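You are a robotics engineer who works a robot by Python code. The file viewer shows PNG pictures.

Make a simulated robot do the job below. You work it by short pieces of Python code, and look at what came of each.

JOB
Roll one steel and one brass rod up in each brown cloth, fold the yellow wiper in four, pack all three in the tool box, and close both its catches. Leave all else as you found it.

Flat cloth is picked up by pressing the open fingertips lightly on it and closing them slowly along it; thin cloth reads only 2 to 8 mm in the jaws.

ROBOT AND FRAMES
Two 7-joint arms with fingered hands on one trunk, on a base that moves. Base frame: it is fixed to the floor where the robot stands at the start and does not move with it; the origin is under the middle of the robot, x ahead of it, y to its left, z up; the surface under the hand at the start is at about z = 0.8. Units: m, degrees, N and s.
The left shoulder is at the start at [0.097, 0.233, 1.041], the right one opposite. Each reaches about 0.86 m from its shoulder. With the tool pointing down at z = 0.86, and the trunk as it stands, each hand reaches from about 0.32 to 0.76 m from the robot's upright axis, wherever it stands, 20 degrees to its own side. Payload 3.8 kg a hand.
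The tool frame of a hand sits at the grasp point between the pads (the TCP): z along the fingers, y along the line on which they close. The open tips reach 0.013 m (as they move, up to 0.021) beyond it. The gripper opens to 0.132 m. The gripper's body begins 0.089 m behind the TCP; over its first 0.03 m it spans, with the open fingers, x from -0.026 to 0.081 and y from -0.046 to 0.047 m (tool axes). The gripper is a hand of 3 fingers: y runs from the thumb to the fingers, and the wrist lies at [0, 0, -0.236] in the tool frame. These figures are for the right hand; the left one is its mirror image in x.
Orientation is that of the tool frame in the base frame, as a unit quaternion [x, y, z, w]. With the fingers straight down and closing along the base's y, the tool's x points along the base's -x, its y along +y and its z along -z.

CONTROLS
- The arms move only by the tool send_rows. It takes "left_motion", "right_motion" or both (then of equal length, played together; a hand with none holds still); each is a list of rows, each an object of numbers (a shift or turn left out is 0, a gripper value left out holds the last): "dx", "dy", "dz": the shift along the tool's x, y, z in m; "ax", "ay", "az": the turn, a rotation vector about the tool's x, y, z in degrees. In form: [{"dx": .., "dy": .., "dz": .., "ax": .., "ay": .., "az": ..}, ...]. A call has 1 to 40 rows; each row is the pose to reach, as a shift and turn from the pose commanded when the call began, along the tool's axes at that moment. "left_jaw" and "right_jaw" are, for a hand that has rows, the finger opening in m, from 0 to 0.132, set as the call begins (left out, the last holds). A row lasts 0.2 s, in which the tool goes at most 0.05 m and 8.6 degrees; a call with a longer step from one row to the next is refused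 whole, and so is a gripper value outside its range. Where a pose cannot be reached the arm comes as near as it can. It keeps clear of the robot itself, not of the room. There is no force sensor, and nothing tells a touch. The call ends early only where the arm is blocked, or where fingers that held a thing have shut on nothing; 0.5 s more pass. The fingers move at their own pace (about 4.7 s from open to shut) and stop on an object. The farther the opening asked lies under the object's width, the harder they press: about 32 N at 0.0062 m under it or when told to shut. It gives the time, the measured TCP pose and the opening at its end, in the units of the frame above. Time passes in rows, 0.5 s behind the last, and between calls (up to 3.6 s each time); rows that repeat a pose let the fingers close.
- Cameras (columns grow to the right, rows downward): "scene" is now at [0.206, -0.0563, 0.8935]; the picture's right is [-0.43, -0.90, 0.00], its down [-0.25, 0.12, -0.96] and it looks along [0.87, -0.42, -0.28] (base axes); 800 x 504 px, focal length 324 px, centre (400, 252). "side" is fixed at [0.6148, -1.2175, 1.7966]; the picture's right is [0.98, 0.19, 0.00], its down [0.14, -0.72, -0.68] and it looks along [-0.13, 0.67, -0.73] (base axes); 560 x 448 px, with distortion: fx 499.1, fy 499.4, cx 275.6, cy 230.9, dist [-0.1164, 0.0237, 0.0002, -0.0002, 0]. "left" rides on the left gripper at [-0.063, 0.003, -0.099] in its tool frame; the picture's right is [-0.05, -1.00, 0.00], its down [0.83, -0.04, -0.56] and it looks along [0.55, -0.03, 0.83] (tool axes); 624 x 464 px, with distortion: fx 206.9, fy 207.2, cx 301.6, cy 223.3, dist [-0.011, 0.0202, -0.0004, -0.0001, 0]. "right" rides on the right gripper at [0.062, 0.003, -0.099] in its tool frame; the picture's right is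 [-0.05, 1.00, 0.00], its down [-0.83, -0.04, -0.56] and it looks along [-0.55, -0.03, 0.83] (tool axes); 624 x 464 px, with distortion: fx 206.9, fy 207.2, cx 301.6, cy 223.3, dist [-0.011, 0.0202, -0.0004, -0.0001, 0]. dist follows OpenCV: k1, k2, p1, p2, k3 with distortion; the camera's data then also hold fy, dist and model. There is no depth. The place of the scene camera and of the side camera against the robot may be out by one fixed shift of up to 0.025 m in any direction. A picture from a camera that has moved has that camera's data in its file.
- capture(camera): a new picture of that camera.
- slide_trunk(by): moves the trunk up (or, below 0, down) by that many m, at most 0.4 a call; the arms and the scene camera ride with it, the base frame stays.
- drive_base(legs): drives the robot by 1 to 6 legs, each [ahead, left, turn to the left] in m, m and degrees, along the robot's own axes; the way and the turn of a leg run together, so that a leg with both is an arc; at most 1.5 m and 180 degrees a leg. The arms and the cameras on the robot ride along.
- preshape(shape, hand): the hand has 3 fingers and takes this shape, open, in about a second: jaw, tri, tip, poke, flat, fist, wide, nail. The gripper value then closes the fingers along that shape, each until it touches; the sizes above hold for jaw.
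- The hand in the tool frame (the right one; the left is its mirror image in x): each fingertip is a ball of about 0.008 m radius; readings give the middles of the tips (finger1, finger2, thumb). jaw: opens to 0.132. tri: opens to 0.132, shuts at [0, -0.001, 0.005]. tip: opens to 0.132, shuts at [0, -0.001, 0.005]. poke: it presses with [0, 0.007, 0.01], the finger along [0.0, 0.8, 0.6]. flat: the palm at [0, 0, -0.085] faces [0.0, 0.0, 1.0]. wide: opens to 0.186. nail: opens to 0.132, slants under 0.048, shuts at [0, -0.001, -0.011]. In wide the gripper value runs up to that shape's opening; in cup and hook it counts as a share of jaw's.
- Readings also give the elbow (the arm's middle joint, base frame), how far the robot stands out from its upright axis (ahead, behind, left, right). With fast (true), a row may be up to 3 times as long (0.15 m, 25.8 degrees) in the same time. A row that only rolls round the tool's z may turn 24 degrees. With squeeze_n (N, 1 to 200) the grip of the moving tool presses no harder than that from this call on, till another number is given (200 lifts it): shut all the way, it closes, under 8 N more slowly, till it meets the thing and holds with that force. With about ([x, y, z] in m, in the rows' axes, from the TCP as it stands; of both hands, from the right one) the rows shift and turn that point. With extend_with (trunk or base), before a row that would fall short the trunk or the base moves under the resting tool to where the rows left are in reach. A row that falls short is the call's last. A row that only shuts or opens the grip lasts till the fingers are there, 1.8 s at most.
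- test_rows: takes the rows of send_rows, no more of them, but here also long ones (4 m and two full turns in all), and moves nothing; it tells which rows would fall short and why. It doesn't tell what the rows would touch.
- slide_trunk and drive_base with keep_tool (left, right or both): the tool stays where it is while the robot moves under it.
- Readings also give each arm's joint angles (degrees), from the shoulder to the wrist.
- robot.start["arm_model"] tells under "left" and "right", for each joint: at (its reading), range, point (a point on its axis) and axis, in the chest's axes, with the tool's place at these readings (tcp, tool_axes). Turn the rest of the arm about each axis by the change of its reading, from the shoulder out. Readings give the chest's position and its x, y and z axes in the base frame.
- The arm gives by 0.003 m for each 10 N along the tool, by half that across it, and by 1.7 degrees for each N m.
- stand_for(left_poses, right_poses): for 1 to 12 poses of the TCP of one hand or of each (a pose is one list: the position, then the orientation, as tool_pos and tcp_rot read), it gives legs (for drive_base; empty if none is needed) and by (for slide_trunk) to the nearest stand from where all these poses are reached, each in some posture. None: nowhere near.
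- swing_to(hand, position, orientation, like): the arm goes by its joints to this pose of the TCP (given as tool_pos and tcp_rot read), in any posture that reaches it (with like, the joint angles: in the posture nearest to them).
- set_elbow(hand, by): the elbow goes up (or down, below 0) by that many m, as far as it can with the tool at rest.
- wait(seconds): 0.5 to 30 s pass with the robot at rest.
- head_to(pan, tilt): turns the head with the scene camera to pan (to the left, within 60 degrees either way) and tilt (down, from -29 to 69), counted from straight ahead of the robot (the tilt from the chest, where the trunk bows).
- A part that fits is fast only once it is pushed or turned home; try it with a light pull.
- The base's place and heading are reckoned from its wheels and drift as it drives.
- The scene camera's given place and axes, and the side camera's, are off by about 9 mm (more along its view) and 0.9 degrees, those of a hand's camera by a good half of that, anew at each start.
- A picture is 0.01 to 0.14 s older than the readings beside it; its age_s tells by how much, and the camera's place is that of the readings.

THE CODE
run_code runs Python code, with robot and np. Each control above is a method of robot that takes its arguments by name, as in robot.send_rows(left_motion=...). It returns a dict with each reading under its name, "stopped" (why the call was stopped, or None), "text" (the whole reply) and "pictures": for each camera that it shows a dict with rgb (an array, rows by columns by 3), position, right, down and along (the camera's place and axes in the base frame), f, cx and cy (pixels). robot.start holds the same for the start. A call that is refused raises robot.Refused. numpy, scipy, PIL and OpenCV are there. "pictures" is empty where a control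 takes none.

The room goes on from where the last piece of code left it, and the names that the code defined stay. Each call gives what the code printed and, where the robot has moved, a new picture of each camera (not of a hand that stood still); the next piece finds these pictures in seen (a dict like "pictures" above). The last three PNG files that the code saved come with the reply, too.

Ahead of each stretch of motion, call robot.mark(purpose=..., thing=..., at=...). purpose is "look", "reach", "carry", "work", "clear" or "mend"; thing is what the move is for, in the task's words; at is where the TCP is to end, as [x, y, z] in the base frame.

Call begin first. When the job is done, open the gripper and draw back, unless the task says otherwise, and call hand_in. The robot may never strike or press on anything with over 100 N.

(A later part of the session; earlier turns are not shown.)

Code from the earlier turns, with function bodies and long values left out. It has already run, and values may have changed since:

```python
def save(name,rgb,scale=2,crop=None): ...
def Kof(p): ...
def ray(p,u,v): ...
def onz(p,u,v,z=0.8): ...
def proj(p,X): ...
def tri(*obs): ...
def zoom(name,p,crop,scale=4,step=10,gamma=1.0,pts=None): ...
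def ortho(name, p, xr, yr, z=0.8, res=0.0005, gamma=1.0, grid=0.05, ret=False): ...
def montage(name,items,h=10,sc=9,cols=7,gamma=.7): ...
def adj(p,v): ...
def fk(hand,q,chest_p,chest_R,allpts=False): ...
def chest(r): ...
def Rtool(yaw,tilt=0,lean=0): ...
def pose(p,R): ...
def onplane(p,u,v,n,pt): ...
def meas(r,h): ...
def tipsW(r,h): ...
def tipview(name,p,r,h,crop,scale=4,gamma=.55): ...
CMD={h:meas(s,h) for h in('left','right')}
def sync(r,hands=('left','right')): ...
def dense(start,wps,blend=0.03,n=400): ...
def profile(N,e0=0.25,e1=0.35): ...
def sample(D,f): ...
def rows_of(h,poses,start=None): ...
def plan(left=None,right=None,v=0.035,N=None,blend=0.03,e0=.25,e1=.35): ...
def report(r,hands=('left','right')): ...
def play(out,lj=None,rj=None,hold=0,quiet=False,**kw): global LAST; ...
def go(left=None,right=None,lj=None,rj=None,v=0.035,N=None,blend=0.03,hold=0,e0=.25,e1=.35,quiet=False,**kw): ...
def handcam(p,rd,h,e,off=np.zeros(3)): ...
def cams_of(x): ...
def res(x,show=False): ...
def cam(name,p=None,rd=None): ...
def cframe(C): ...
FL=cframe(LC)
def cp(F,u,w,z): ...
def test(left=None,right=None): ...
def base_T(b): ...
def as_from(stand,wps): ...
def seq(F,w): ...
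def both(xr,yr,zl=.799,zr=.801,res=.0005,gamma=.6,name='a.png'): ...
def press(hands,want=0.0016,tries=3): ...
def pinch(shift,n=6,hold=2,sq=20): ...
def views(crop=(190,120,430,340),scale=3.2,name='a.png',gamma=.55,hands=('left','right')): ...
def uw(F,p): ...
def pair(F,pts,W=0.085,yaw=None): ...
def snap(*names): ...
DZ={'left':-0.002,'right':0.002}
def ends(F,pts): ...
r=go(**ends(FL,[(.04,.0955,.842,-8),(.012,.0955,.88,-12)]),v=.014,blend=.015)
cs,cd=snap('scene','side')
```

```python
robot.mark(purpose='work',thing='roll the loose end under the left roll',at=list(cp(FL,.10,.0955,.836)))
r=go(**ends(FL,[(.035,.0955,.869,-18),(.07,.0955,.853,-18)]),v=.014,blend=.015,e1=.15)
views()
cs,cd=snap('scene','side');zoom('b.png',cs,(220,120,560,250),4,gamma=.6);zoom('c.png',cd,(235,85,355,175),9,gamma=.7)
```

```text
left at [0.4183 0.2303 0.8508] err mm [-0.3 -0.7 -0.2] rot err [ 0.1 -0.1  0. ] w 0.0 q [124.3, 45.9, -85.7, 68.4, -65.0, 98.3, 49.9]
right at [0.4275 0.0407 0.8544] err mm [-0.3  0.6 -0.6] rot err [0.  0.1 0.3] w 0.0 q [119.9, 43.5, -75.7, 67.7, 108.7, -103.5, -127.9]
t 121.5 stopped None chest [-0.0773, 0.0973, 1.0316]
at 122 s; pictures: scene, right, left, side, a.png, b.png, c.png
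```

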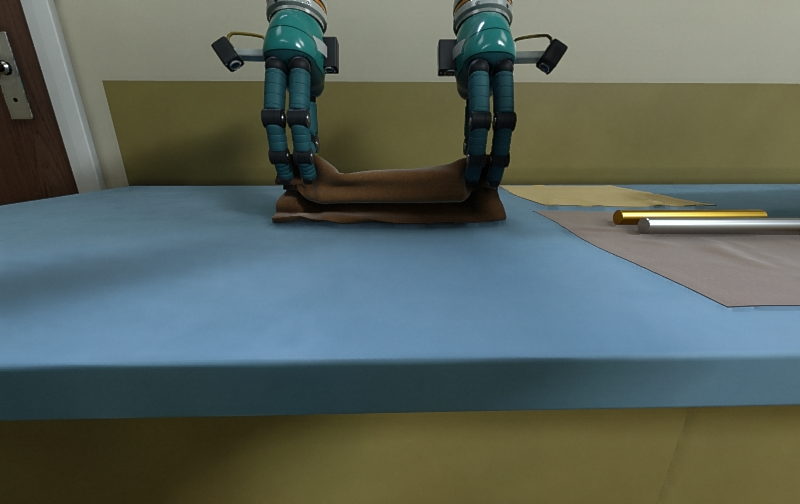

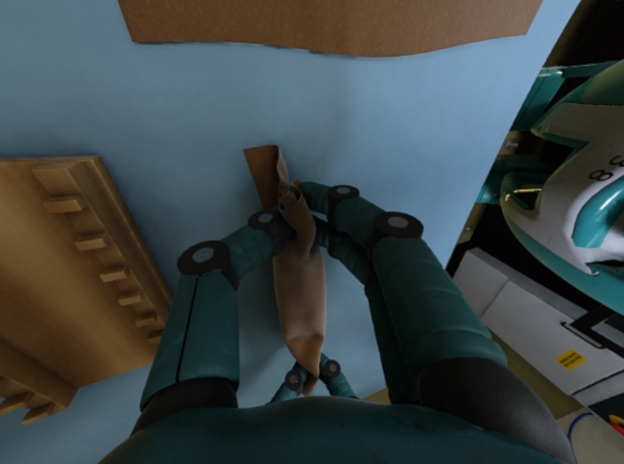

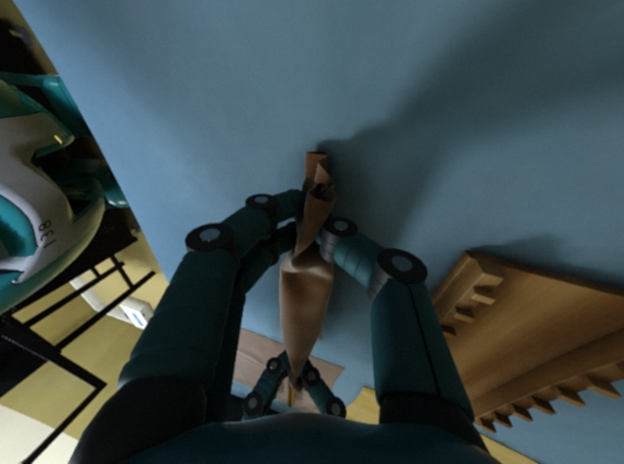

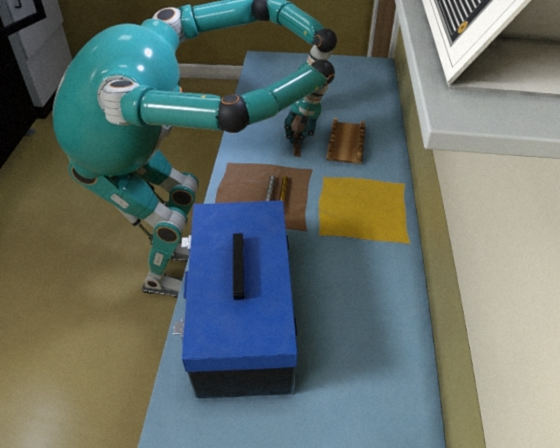

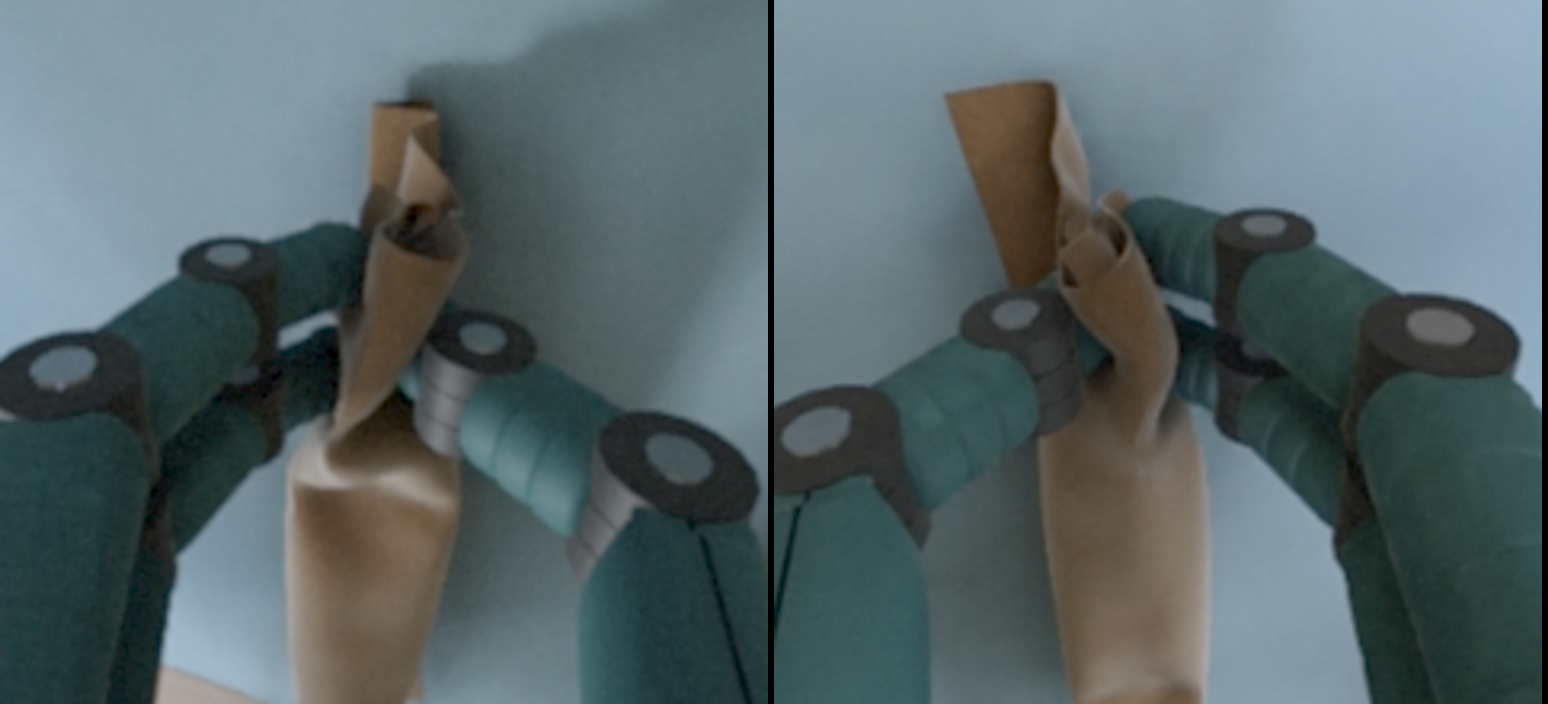

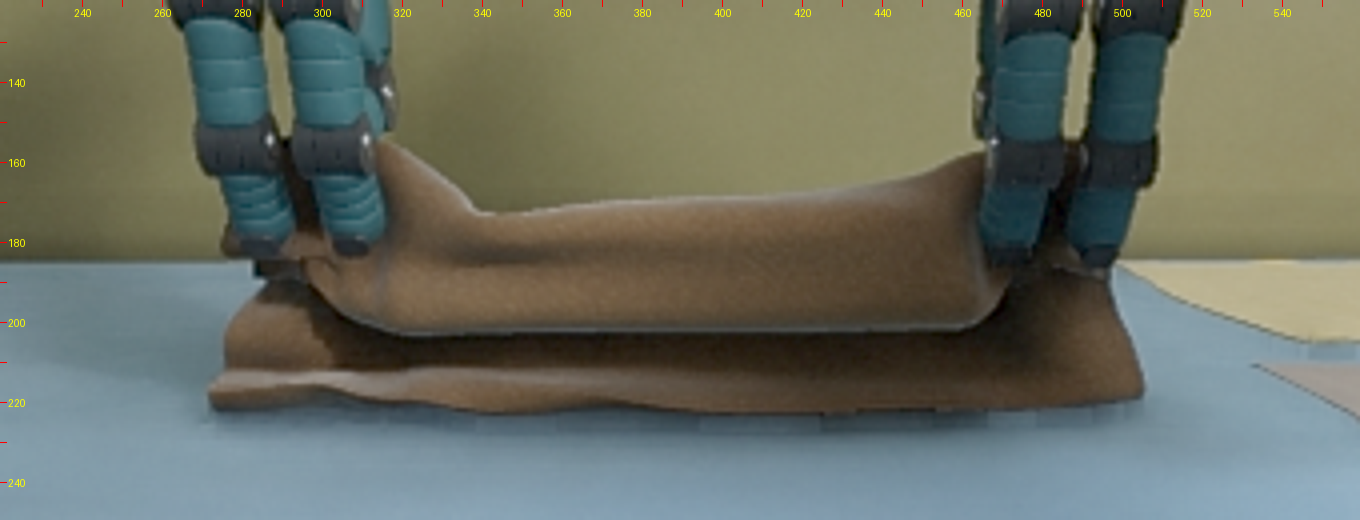

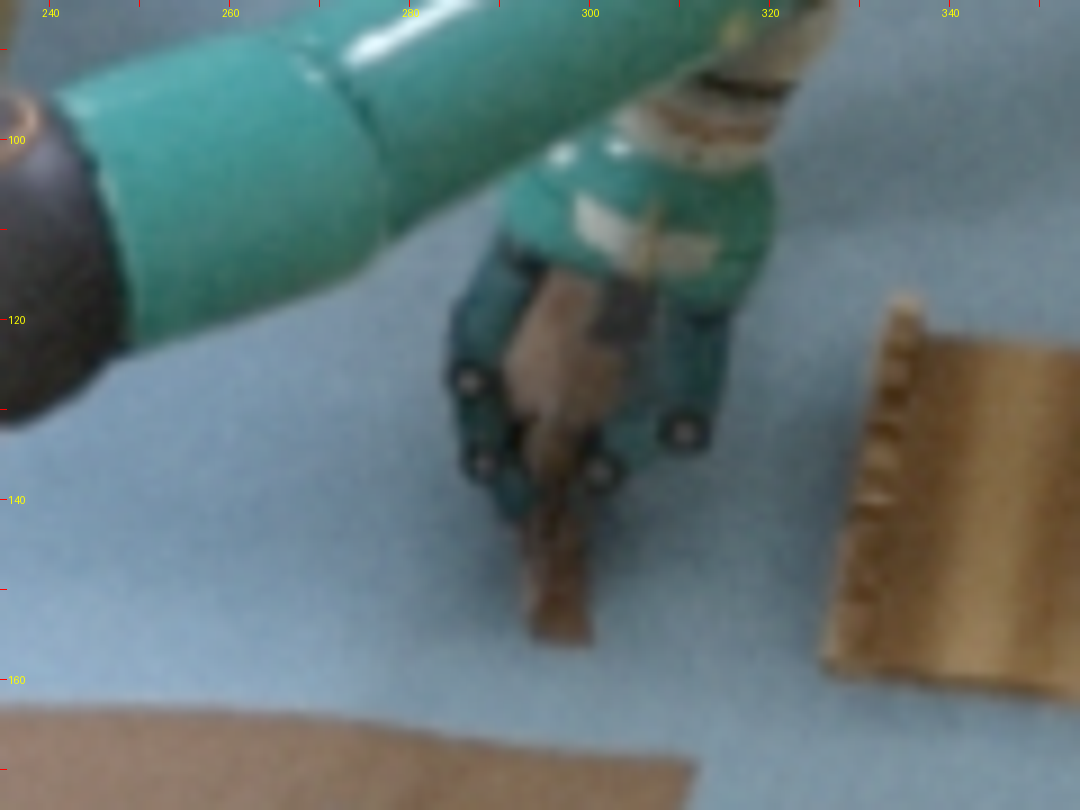

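```python
robot.mark(purpose='mend',thing='lay the left roll down with its loose end flat',at=list(cp(FL,.04,.099,.817)))
r=go(**ends(FL,[(.047,.0955,.835,-6),(.042,.099,.818,-1)]),v=.009,blend=.01)
robot.mark(purpose='clear',thing='left roll',at=list(cp(FL,.042,.10,.865)))
r=play({h:[CMD[h]] for h in CMD},lj=.03,rj=.03)
r=go(**ends(FL,[(.042,.106,.845,-1),(.042,.10,.868,-1)]),v=.015)
both((.30,.54),(-.03,.29),res=.0004,zl=.806,zr=.809)
cs,cd=snap('scene','side');zoom('b.png',cs,(220,140,560,250),4,gamma=.6);zoom('c.png',cd,(235,85,355,175),9,gamma=.7)
```

```text
left at [0.3906 0.2317 0.8166] err mm [ 0.2 -0.8  0.6] rot err [ 0.  -0.  -0.1] w 0.0 q [123.3, 56.8, -87.3, 98.1, -79.5, 81.4, 67.2]
right at [0.3998 0.035  0.8207] err mm [-0.3  0.3  0.7] rot err [0.1 0.2 0.2] w 0.0 q [117.5, 54.5, -77.6, 97.6, 96.5, -87.8, -111.5]
t 124.5 stopped None chest [-0.0775, 0.0973, 1.0315]
left at [0.3903 0.233  0.816 ] err mm [-0.1  0.5 -0. ] rot err [ 0.1  0.1 -0.1] w 0.0312 q [123.9, 57.0, -88.2, 98.2, -79.1, 80.9, 67.1]
right at [0.3999 0.035  0.8199] err mm [-0.2  0.3 -0.1] rot err [-0.1  0.2  0.2] w 0.031 q [117.5, 54.5, -77.7, 97.5, 96.5, -87.9, -111.5]
t 126.0 stopped None chest [-0.0778, 0.0973, 1.031]
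left at [0.3904 0.2339 0.8659] err mm [ 0.1  0.4 -0.1] rot err [ 0.1  0.1 -0.1] w 0.0298 q [127.8, 58.2, -85.6, 97.1, -75.3, 85.9, 66.1]
right at [0.4    0.0337 0.87  ] err mm [-0.2 -0.  -0. ] rot err [-0.1  0.1  0.3] w 0.031 q [121.9, 55.5, -75.8, 96.4, 100.7, -92.2, -112.2]
t 127.8 stopped None chest [-0.0777, 0.0971, 1.032]
at 129 s; pictures: scene, right, left, side, a.png, b.png, c.png
```

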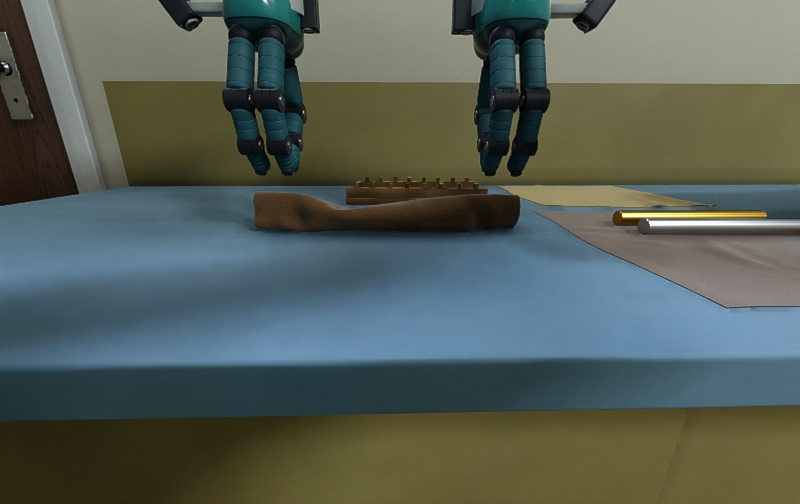

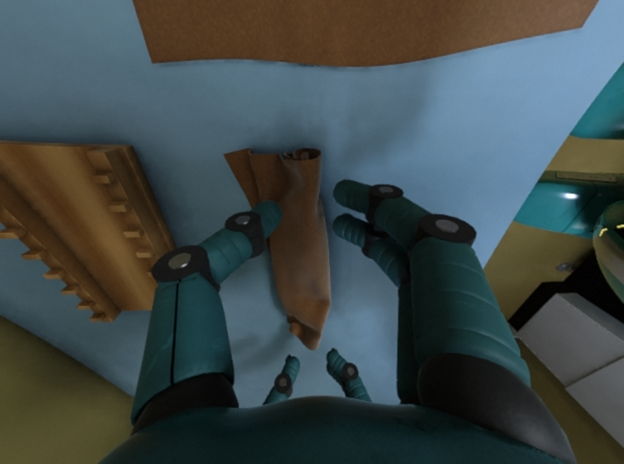

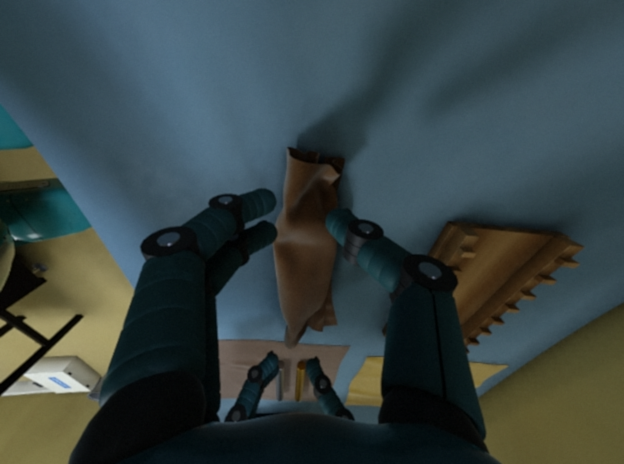

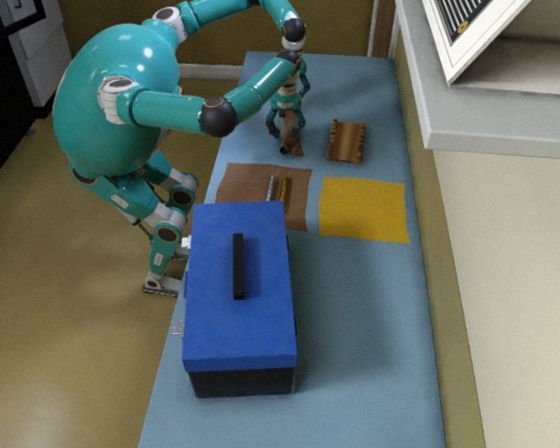

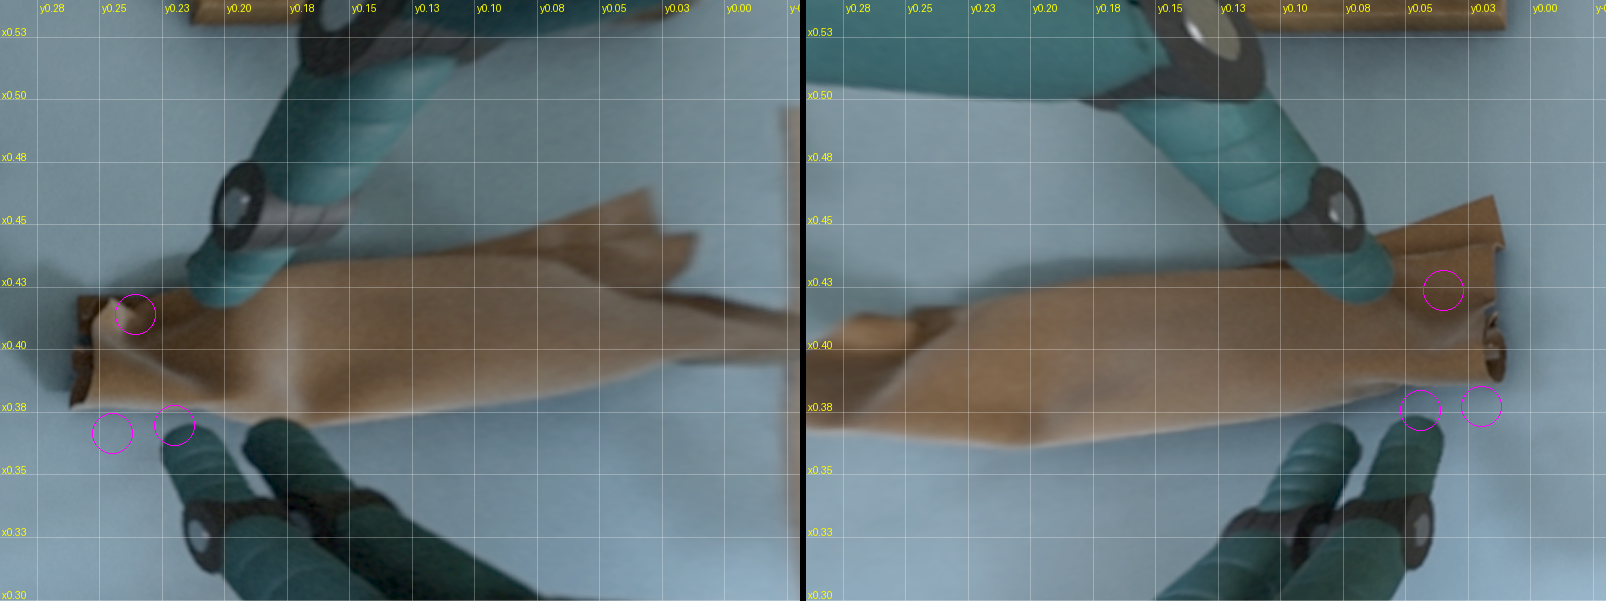

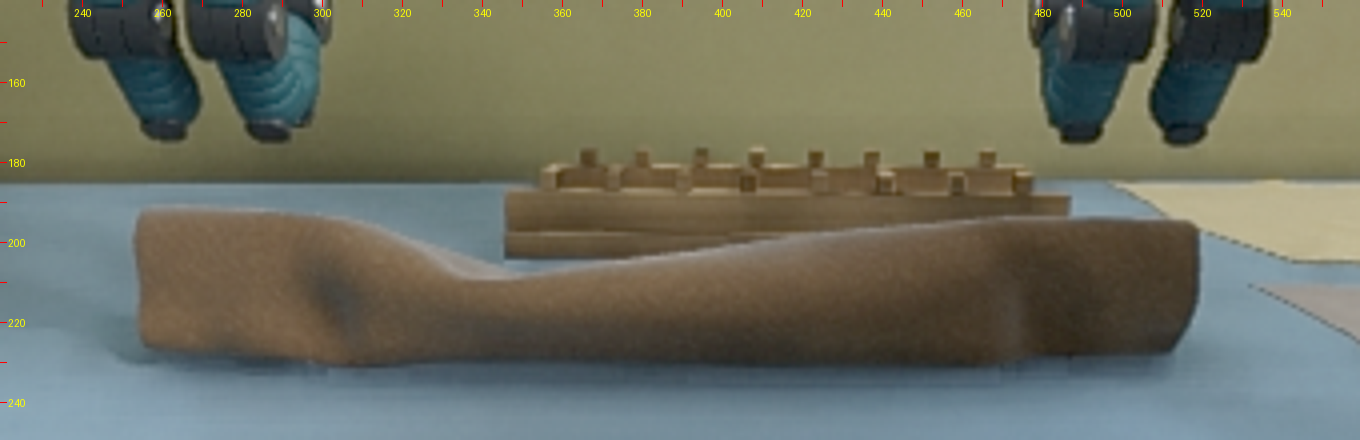

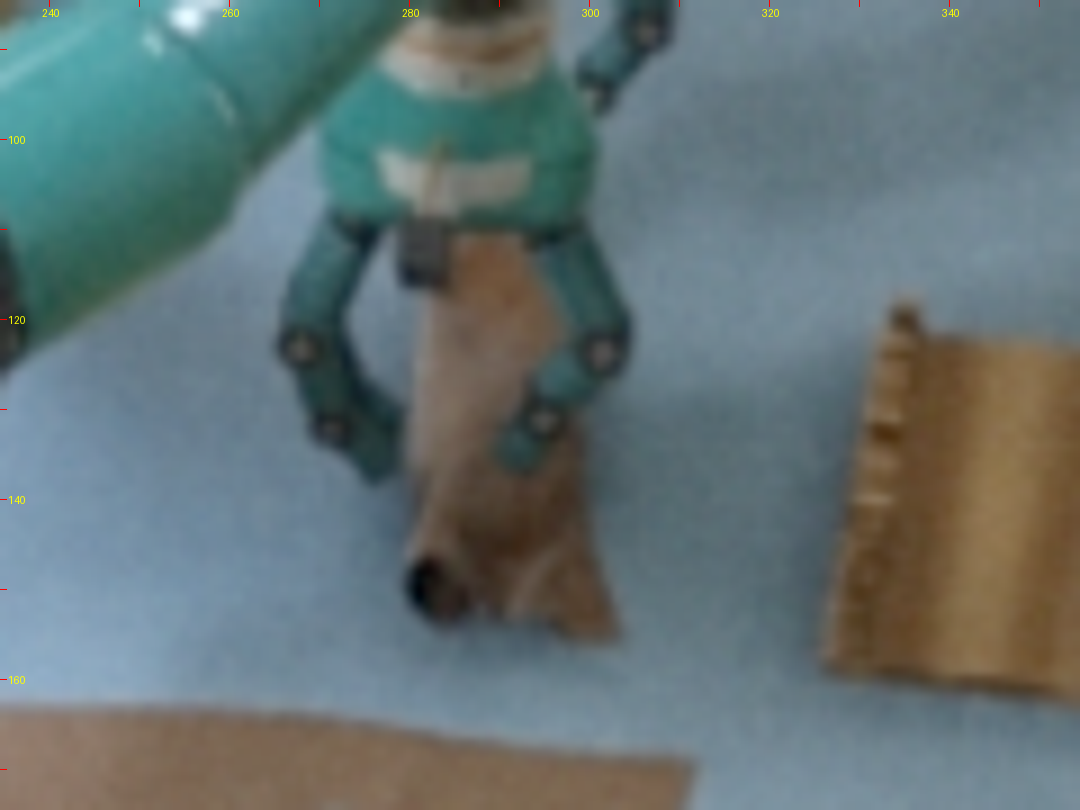

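```python
DZ={'left':-0.0024,'right':0.0024}
WR=.058
P_=pair(FL,[(.06,.868,0),(.066,.845,0),(.066,.829,0),(-.04,.829,0)],W=WR)
print(test(**P_).split('\n')[0])
robot.mark(purpose='reach',thing='top of the left roll',at=list(cp(FL,.066,WR,.827)))
r=go(**pair(FL,[(.062,.862,0),(.066,.845,0),(.066,.829,0)],W=WR),lj=.010,rj=.010,v=.012)
views()
cs,cd=snap('scene','side');zoom('b.png',cs,(220,140,560,250),4,gamma=.6)
```

```text
every row is in reach
left at [0.4153 0.1934 0.8273] err mm [0.1 0.3 0.7] rot err [ 0.1  0.1 -0.1] w 0.0106 q [126.0, 49.2, -88.2, 89.3, -78.3, 82.0, 66.4]
right at [0.4225 0.0773 0.8316] err mm [-0.7 -0.1  0.2] rot err [-0.1  0.2  0.2] w 0.01 q [119.7, 46.4, -77.2, 87.7, 95.8, -89.4, -112.9]
t 131.4 stopped None chest [-0.0778, 0.0971, 1.0319]
at 131 s; pictures: scene, right, left, side, a.png, b.png
```

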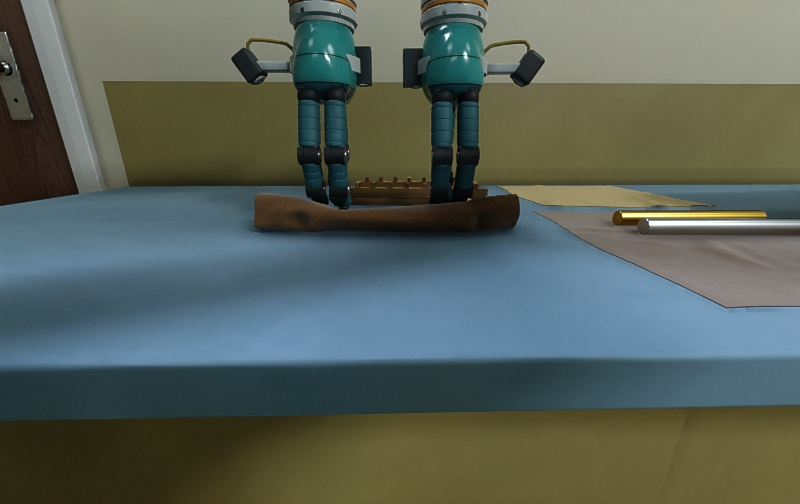

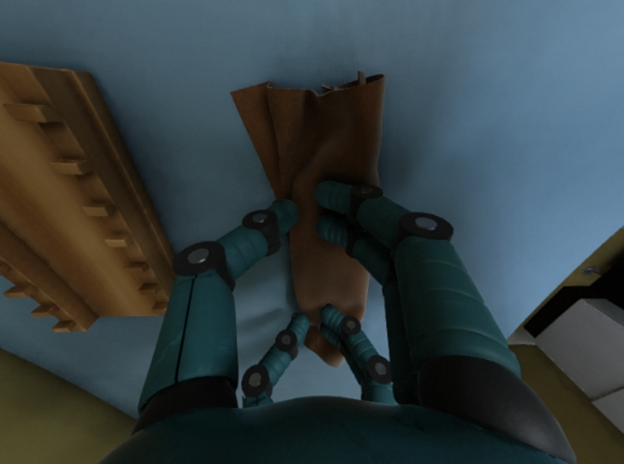

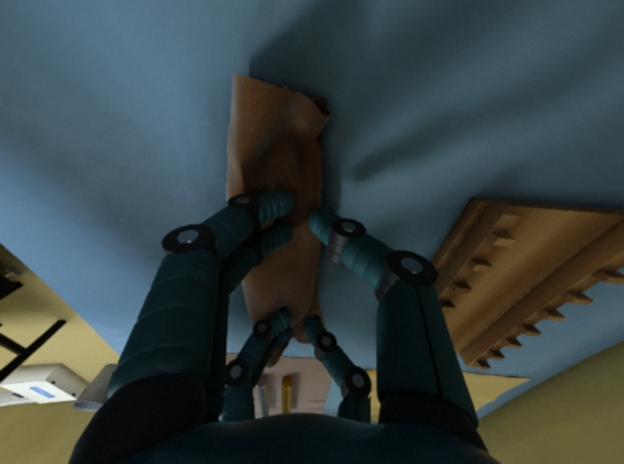

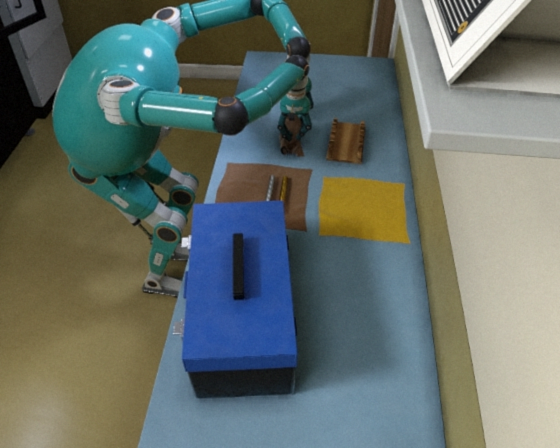

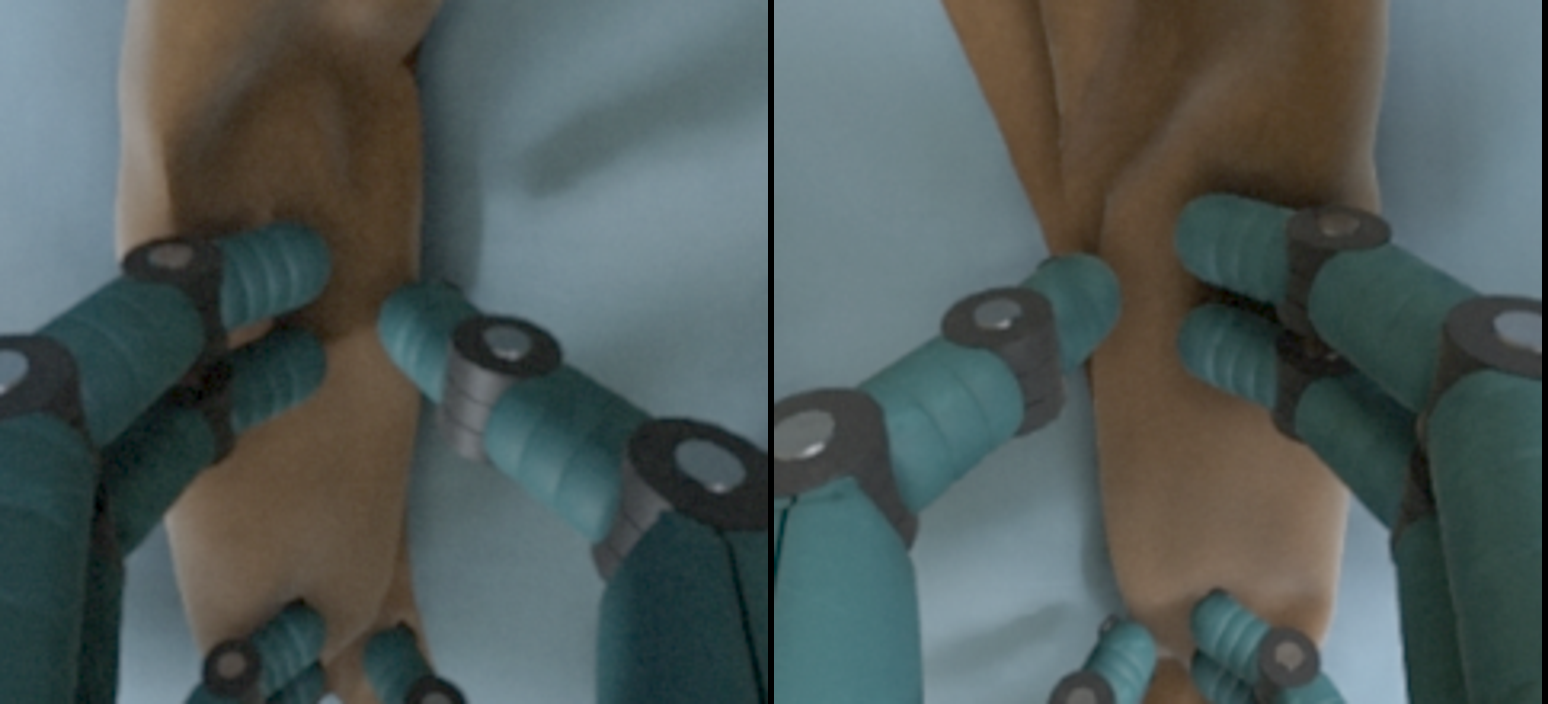

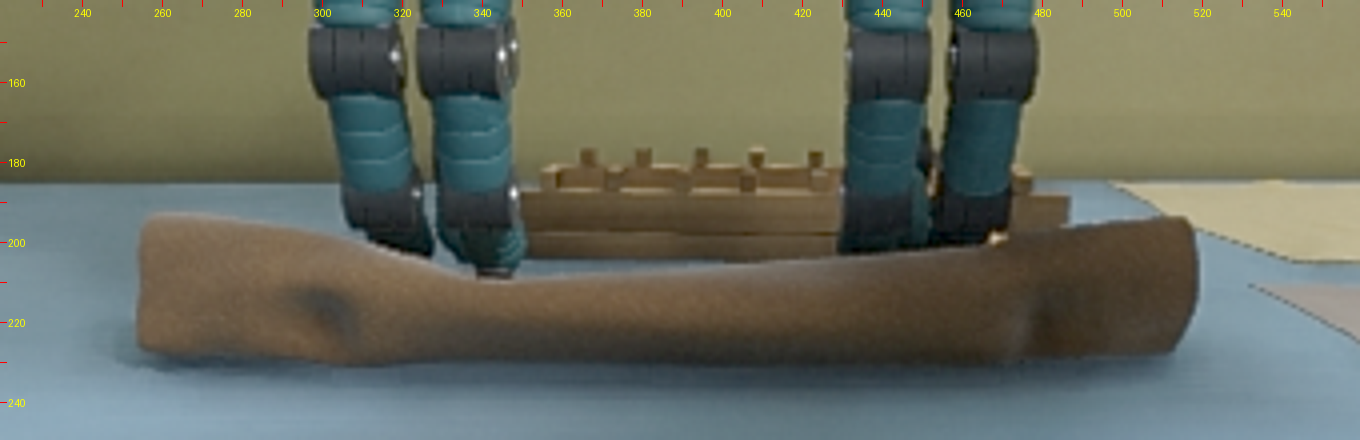

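```python
robot.mark(purpose='work',thing='roll up the left brown cloth',at=list(cp(FL,.016,WR,.825)))
r=go(**pair(FL,[(.062,.827,0),(.016,.827,0)],W=WR),v=.008,blend=.003,e0=.15,e1=.15)
views(crop=(170,50,450,370),scale=2.6)
cs,cd=snap('scene','side');zoom('b.png',cs,(220,140,560,260),4,gamma=.6);zoom('c.png',cd,(235,85,355,175),9,gamma=.7)
```

```text
left at [0.3646 0.1893 0.827 ] err mm [-0.7 -0.4  2.4] rot err [ 0.1 -0.1 -0.1] w 0.01 q [126.5, 52.9, -87.8, 102.2, -79.1, 80.7, 75.5]
right at [0.3725 0.0742 0.8316] err mm [-0.8  0.2  2.2] rot err [-0.2  0.2  0.2] w 0.0112 q [119.9, 50.1, -77.4, 100.5, 96.5, -88.2, -103.7]
t 133.5 stopped None chest [-0.0781, 0.0971, 1.0316]
at 136 s; pictures: scene, right, left, side, a.png, b.png, c.png
```

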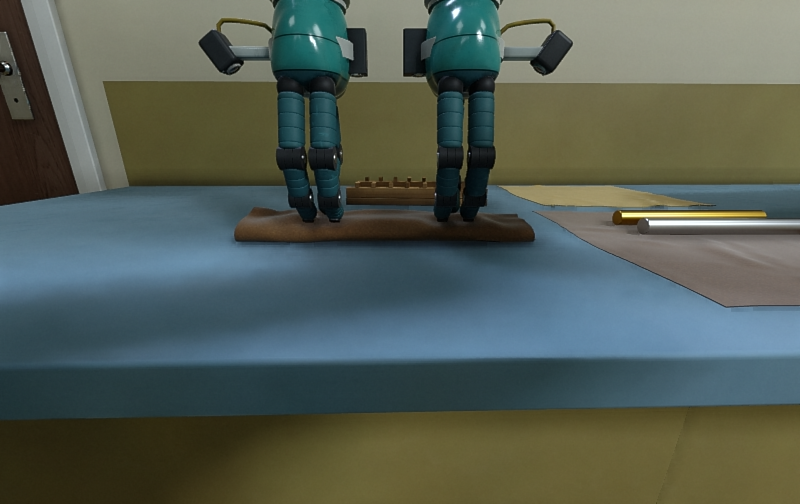

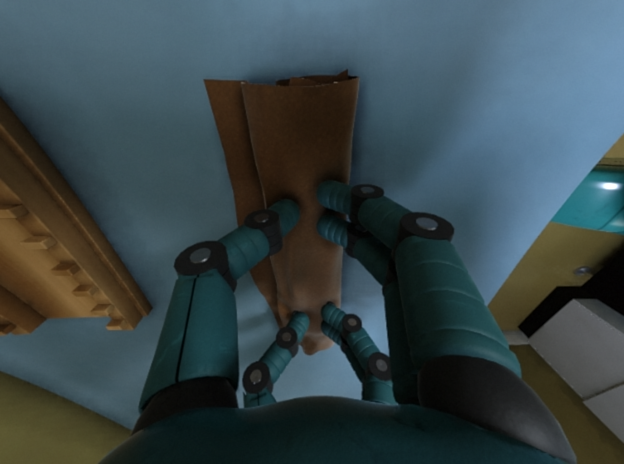

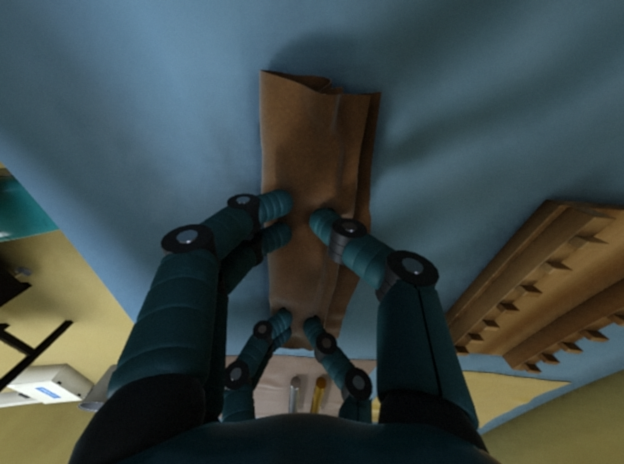

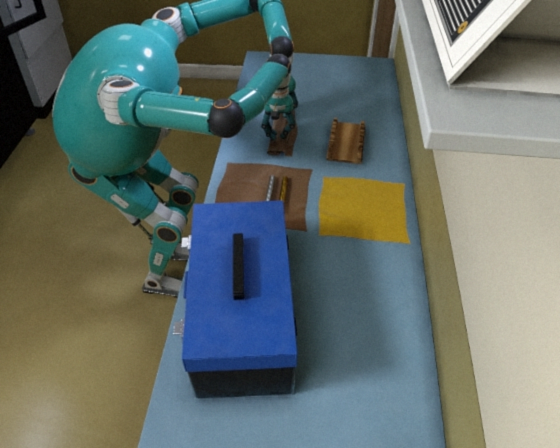

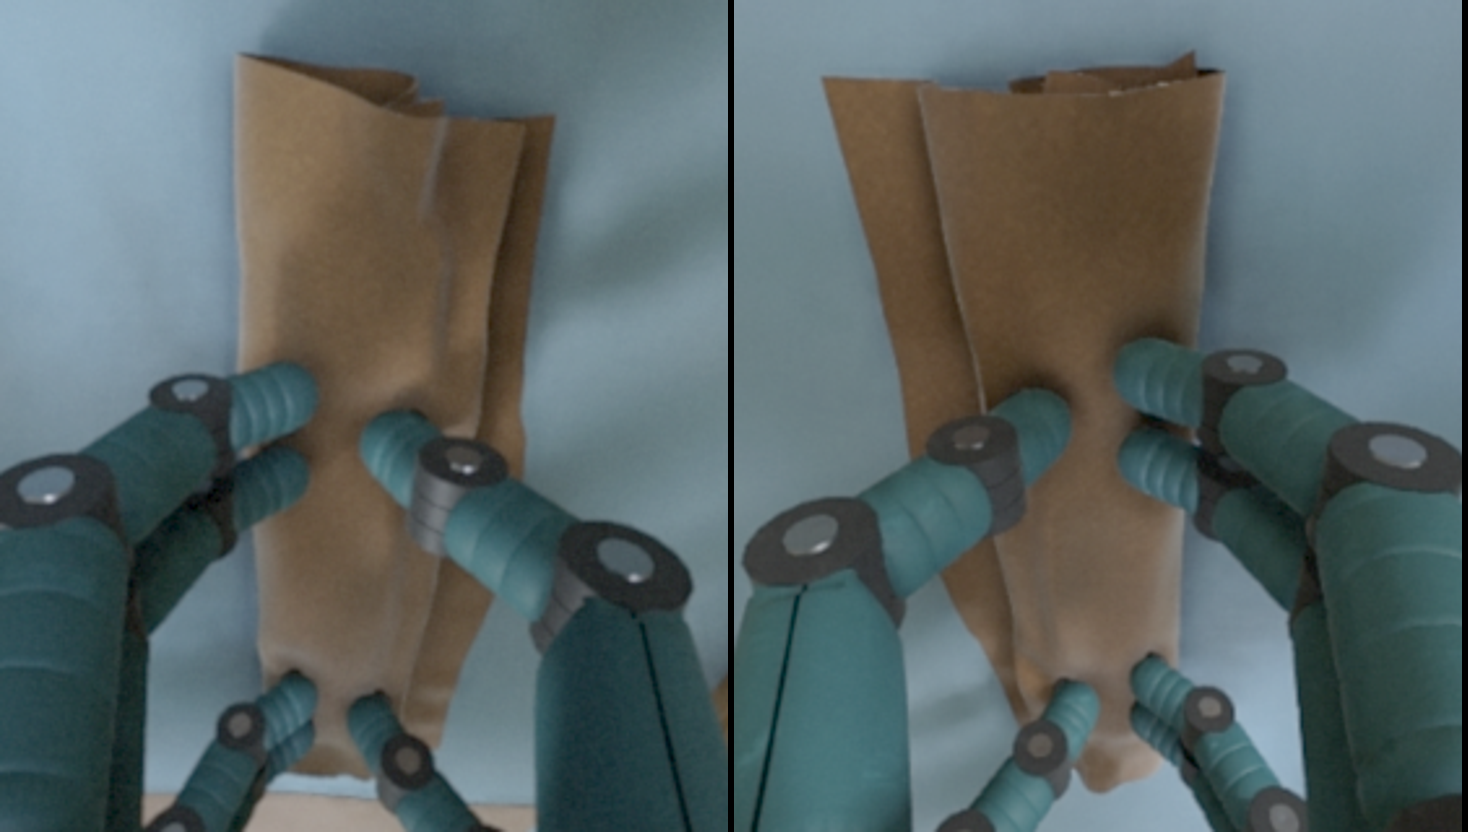

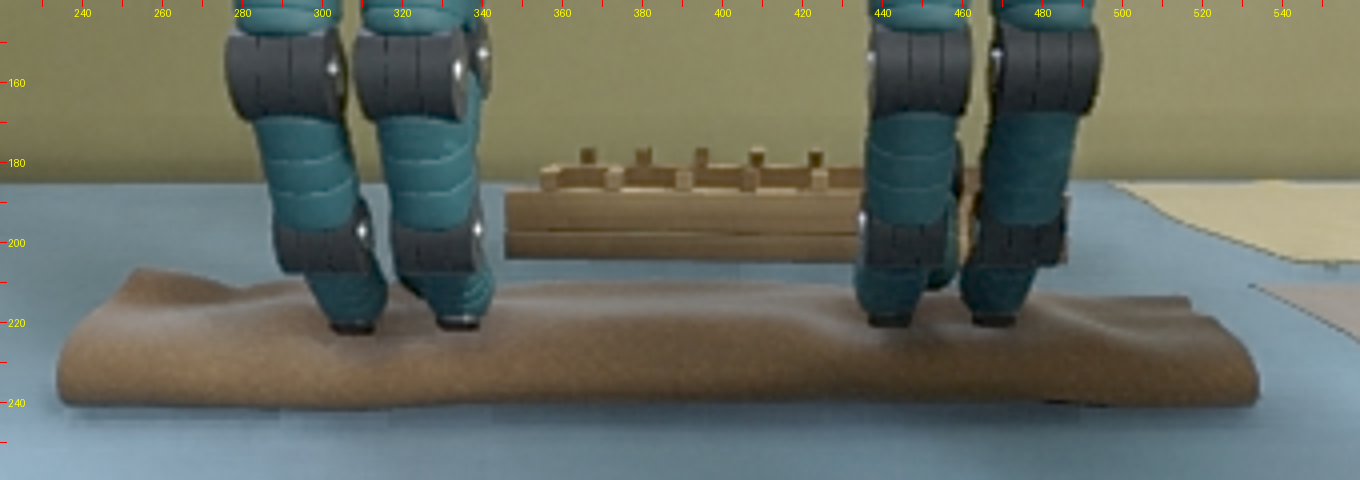

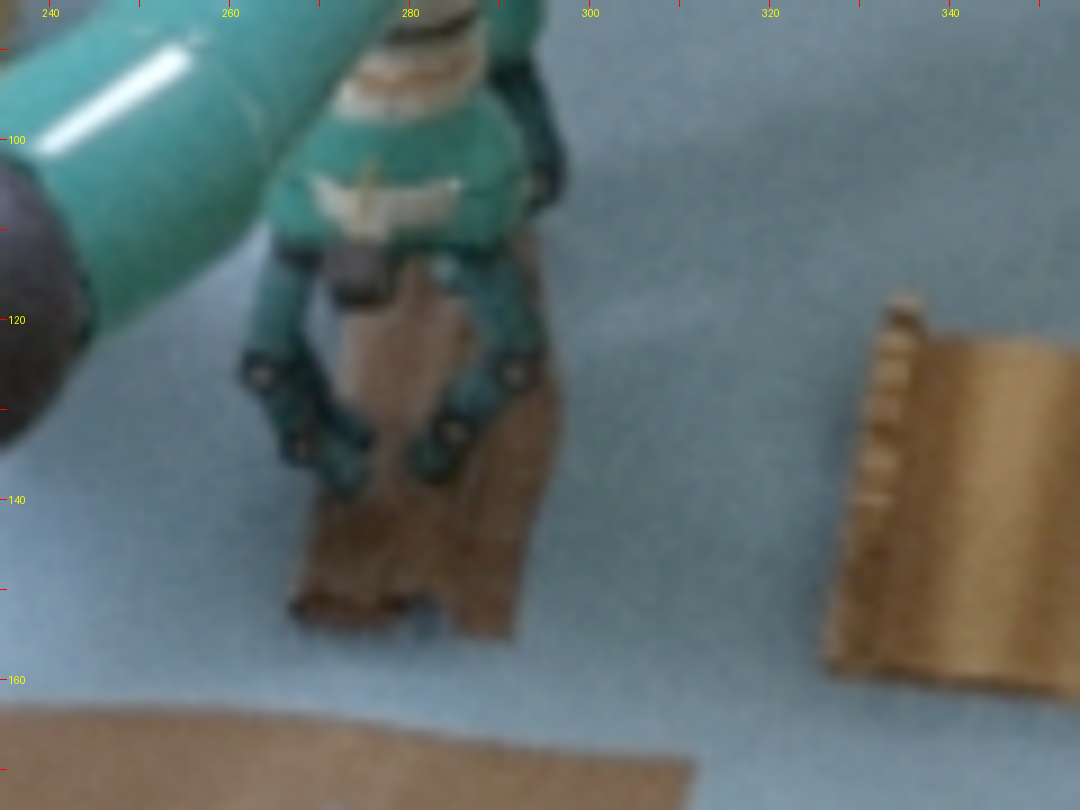

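```python
robot.mark(purpose='work',thing='roll up the left brown cloth',at=list(cp(FL,-.036,WR,.825)))
r=go(**pair(FL,[(-.036,.827,0)],W=WR),v=.009,e0=.15,e1=.15)
views(crop=(170,50,450,370),scale=2.6)
cs,cd=snap('scene','side');zoom('b.png',cs,(200,140,580,280),3.6,gamma=.6);zoom('c.png',cd,(215,85,335,175),9,gamma=.7)
```

```text
left at [0.3133 0.1863 0.8241] err mm [-0.1  0.2 -0.5] rot err [-0.1  0.1 -0.1] w 0.0106 q [126.6, 55.4, -87.4, 113.8, -80.3, 79.4, 84.9]
right at [0.321  0.0702 0.83  ] err mm [-0.4 -0.2  0.6] rot err [-0.1  0.1  0.2] w 0.0099 q [119.8, 52.5, -77.3, 112.2, 96.6, -87.1, -94.3]
t 138.7 stopped None chest [-0.0777, 0.0972, 1.0329]
at 139 s; pictures: scene, right, left, side, a.png, b.png, c.png
```

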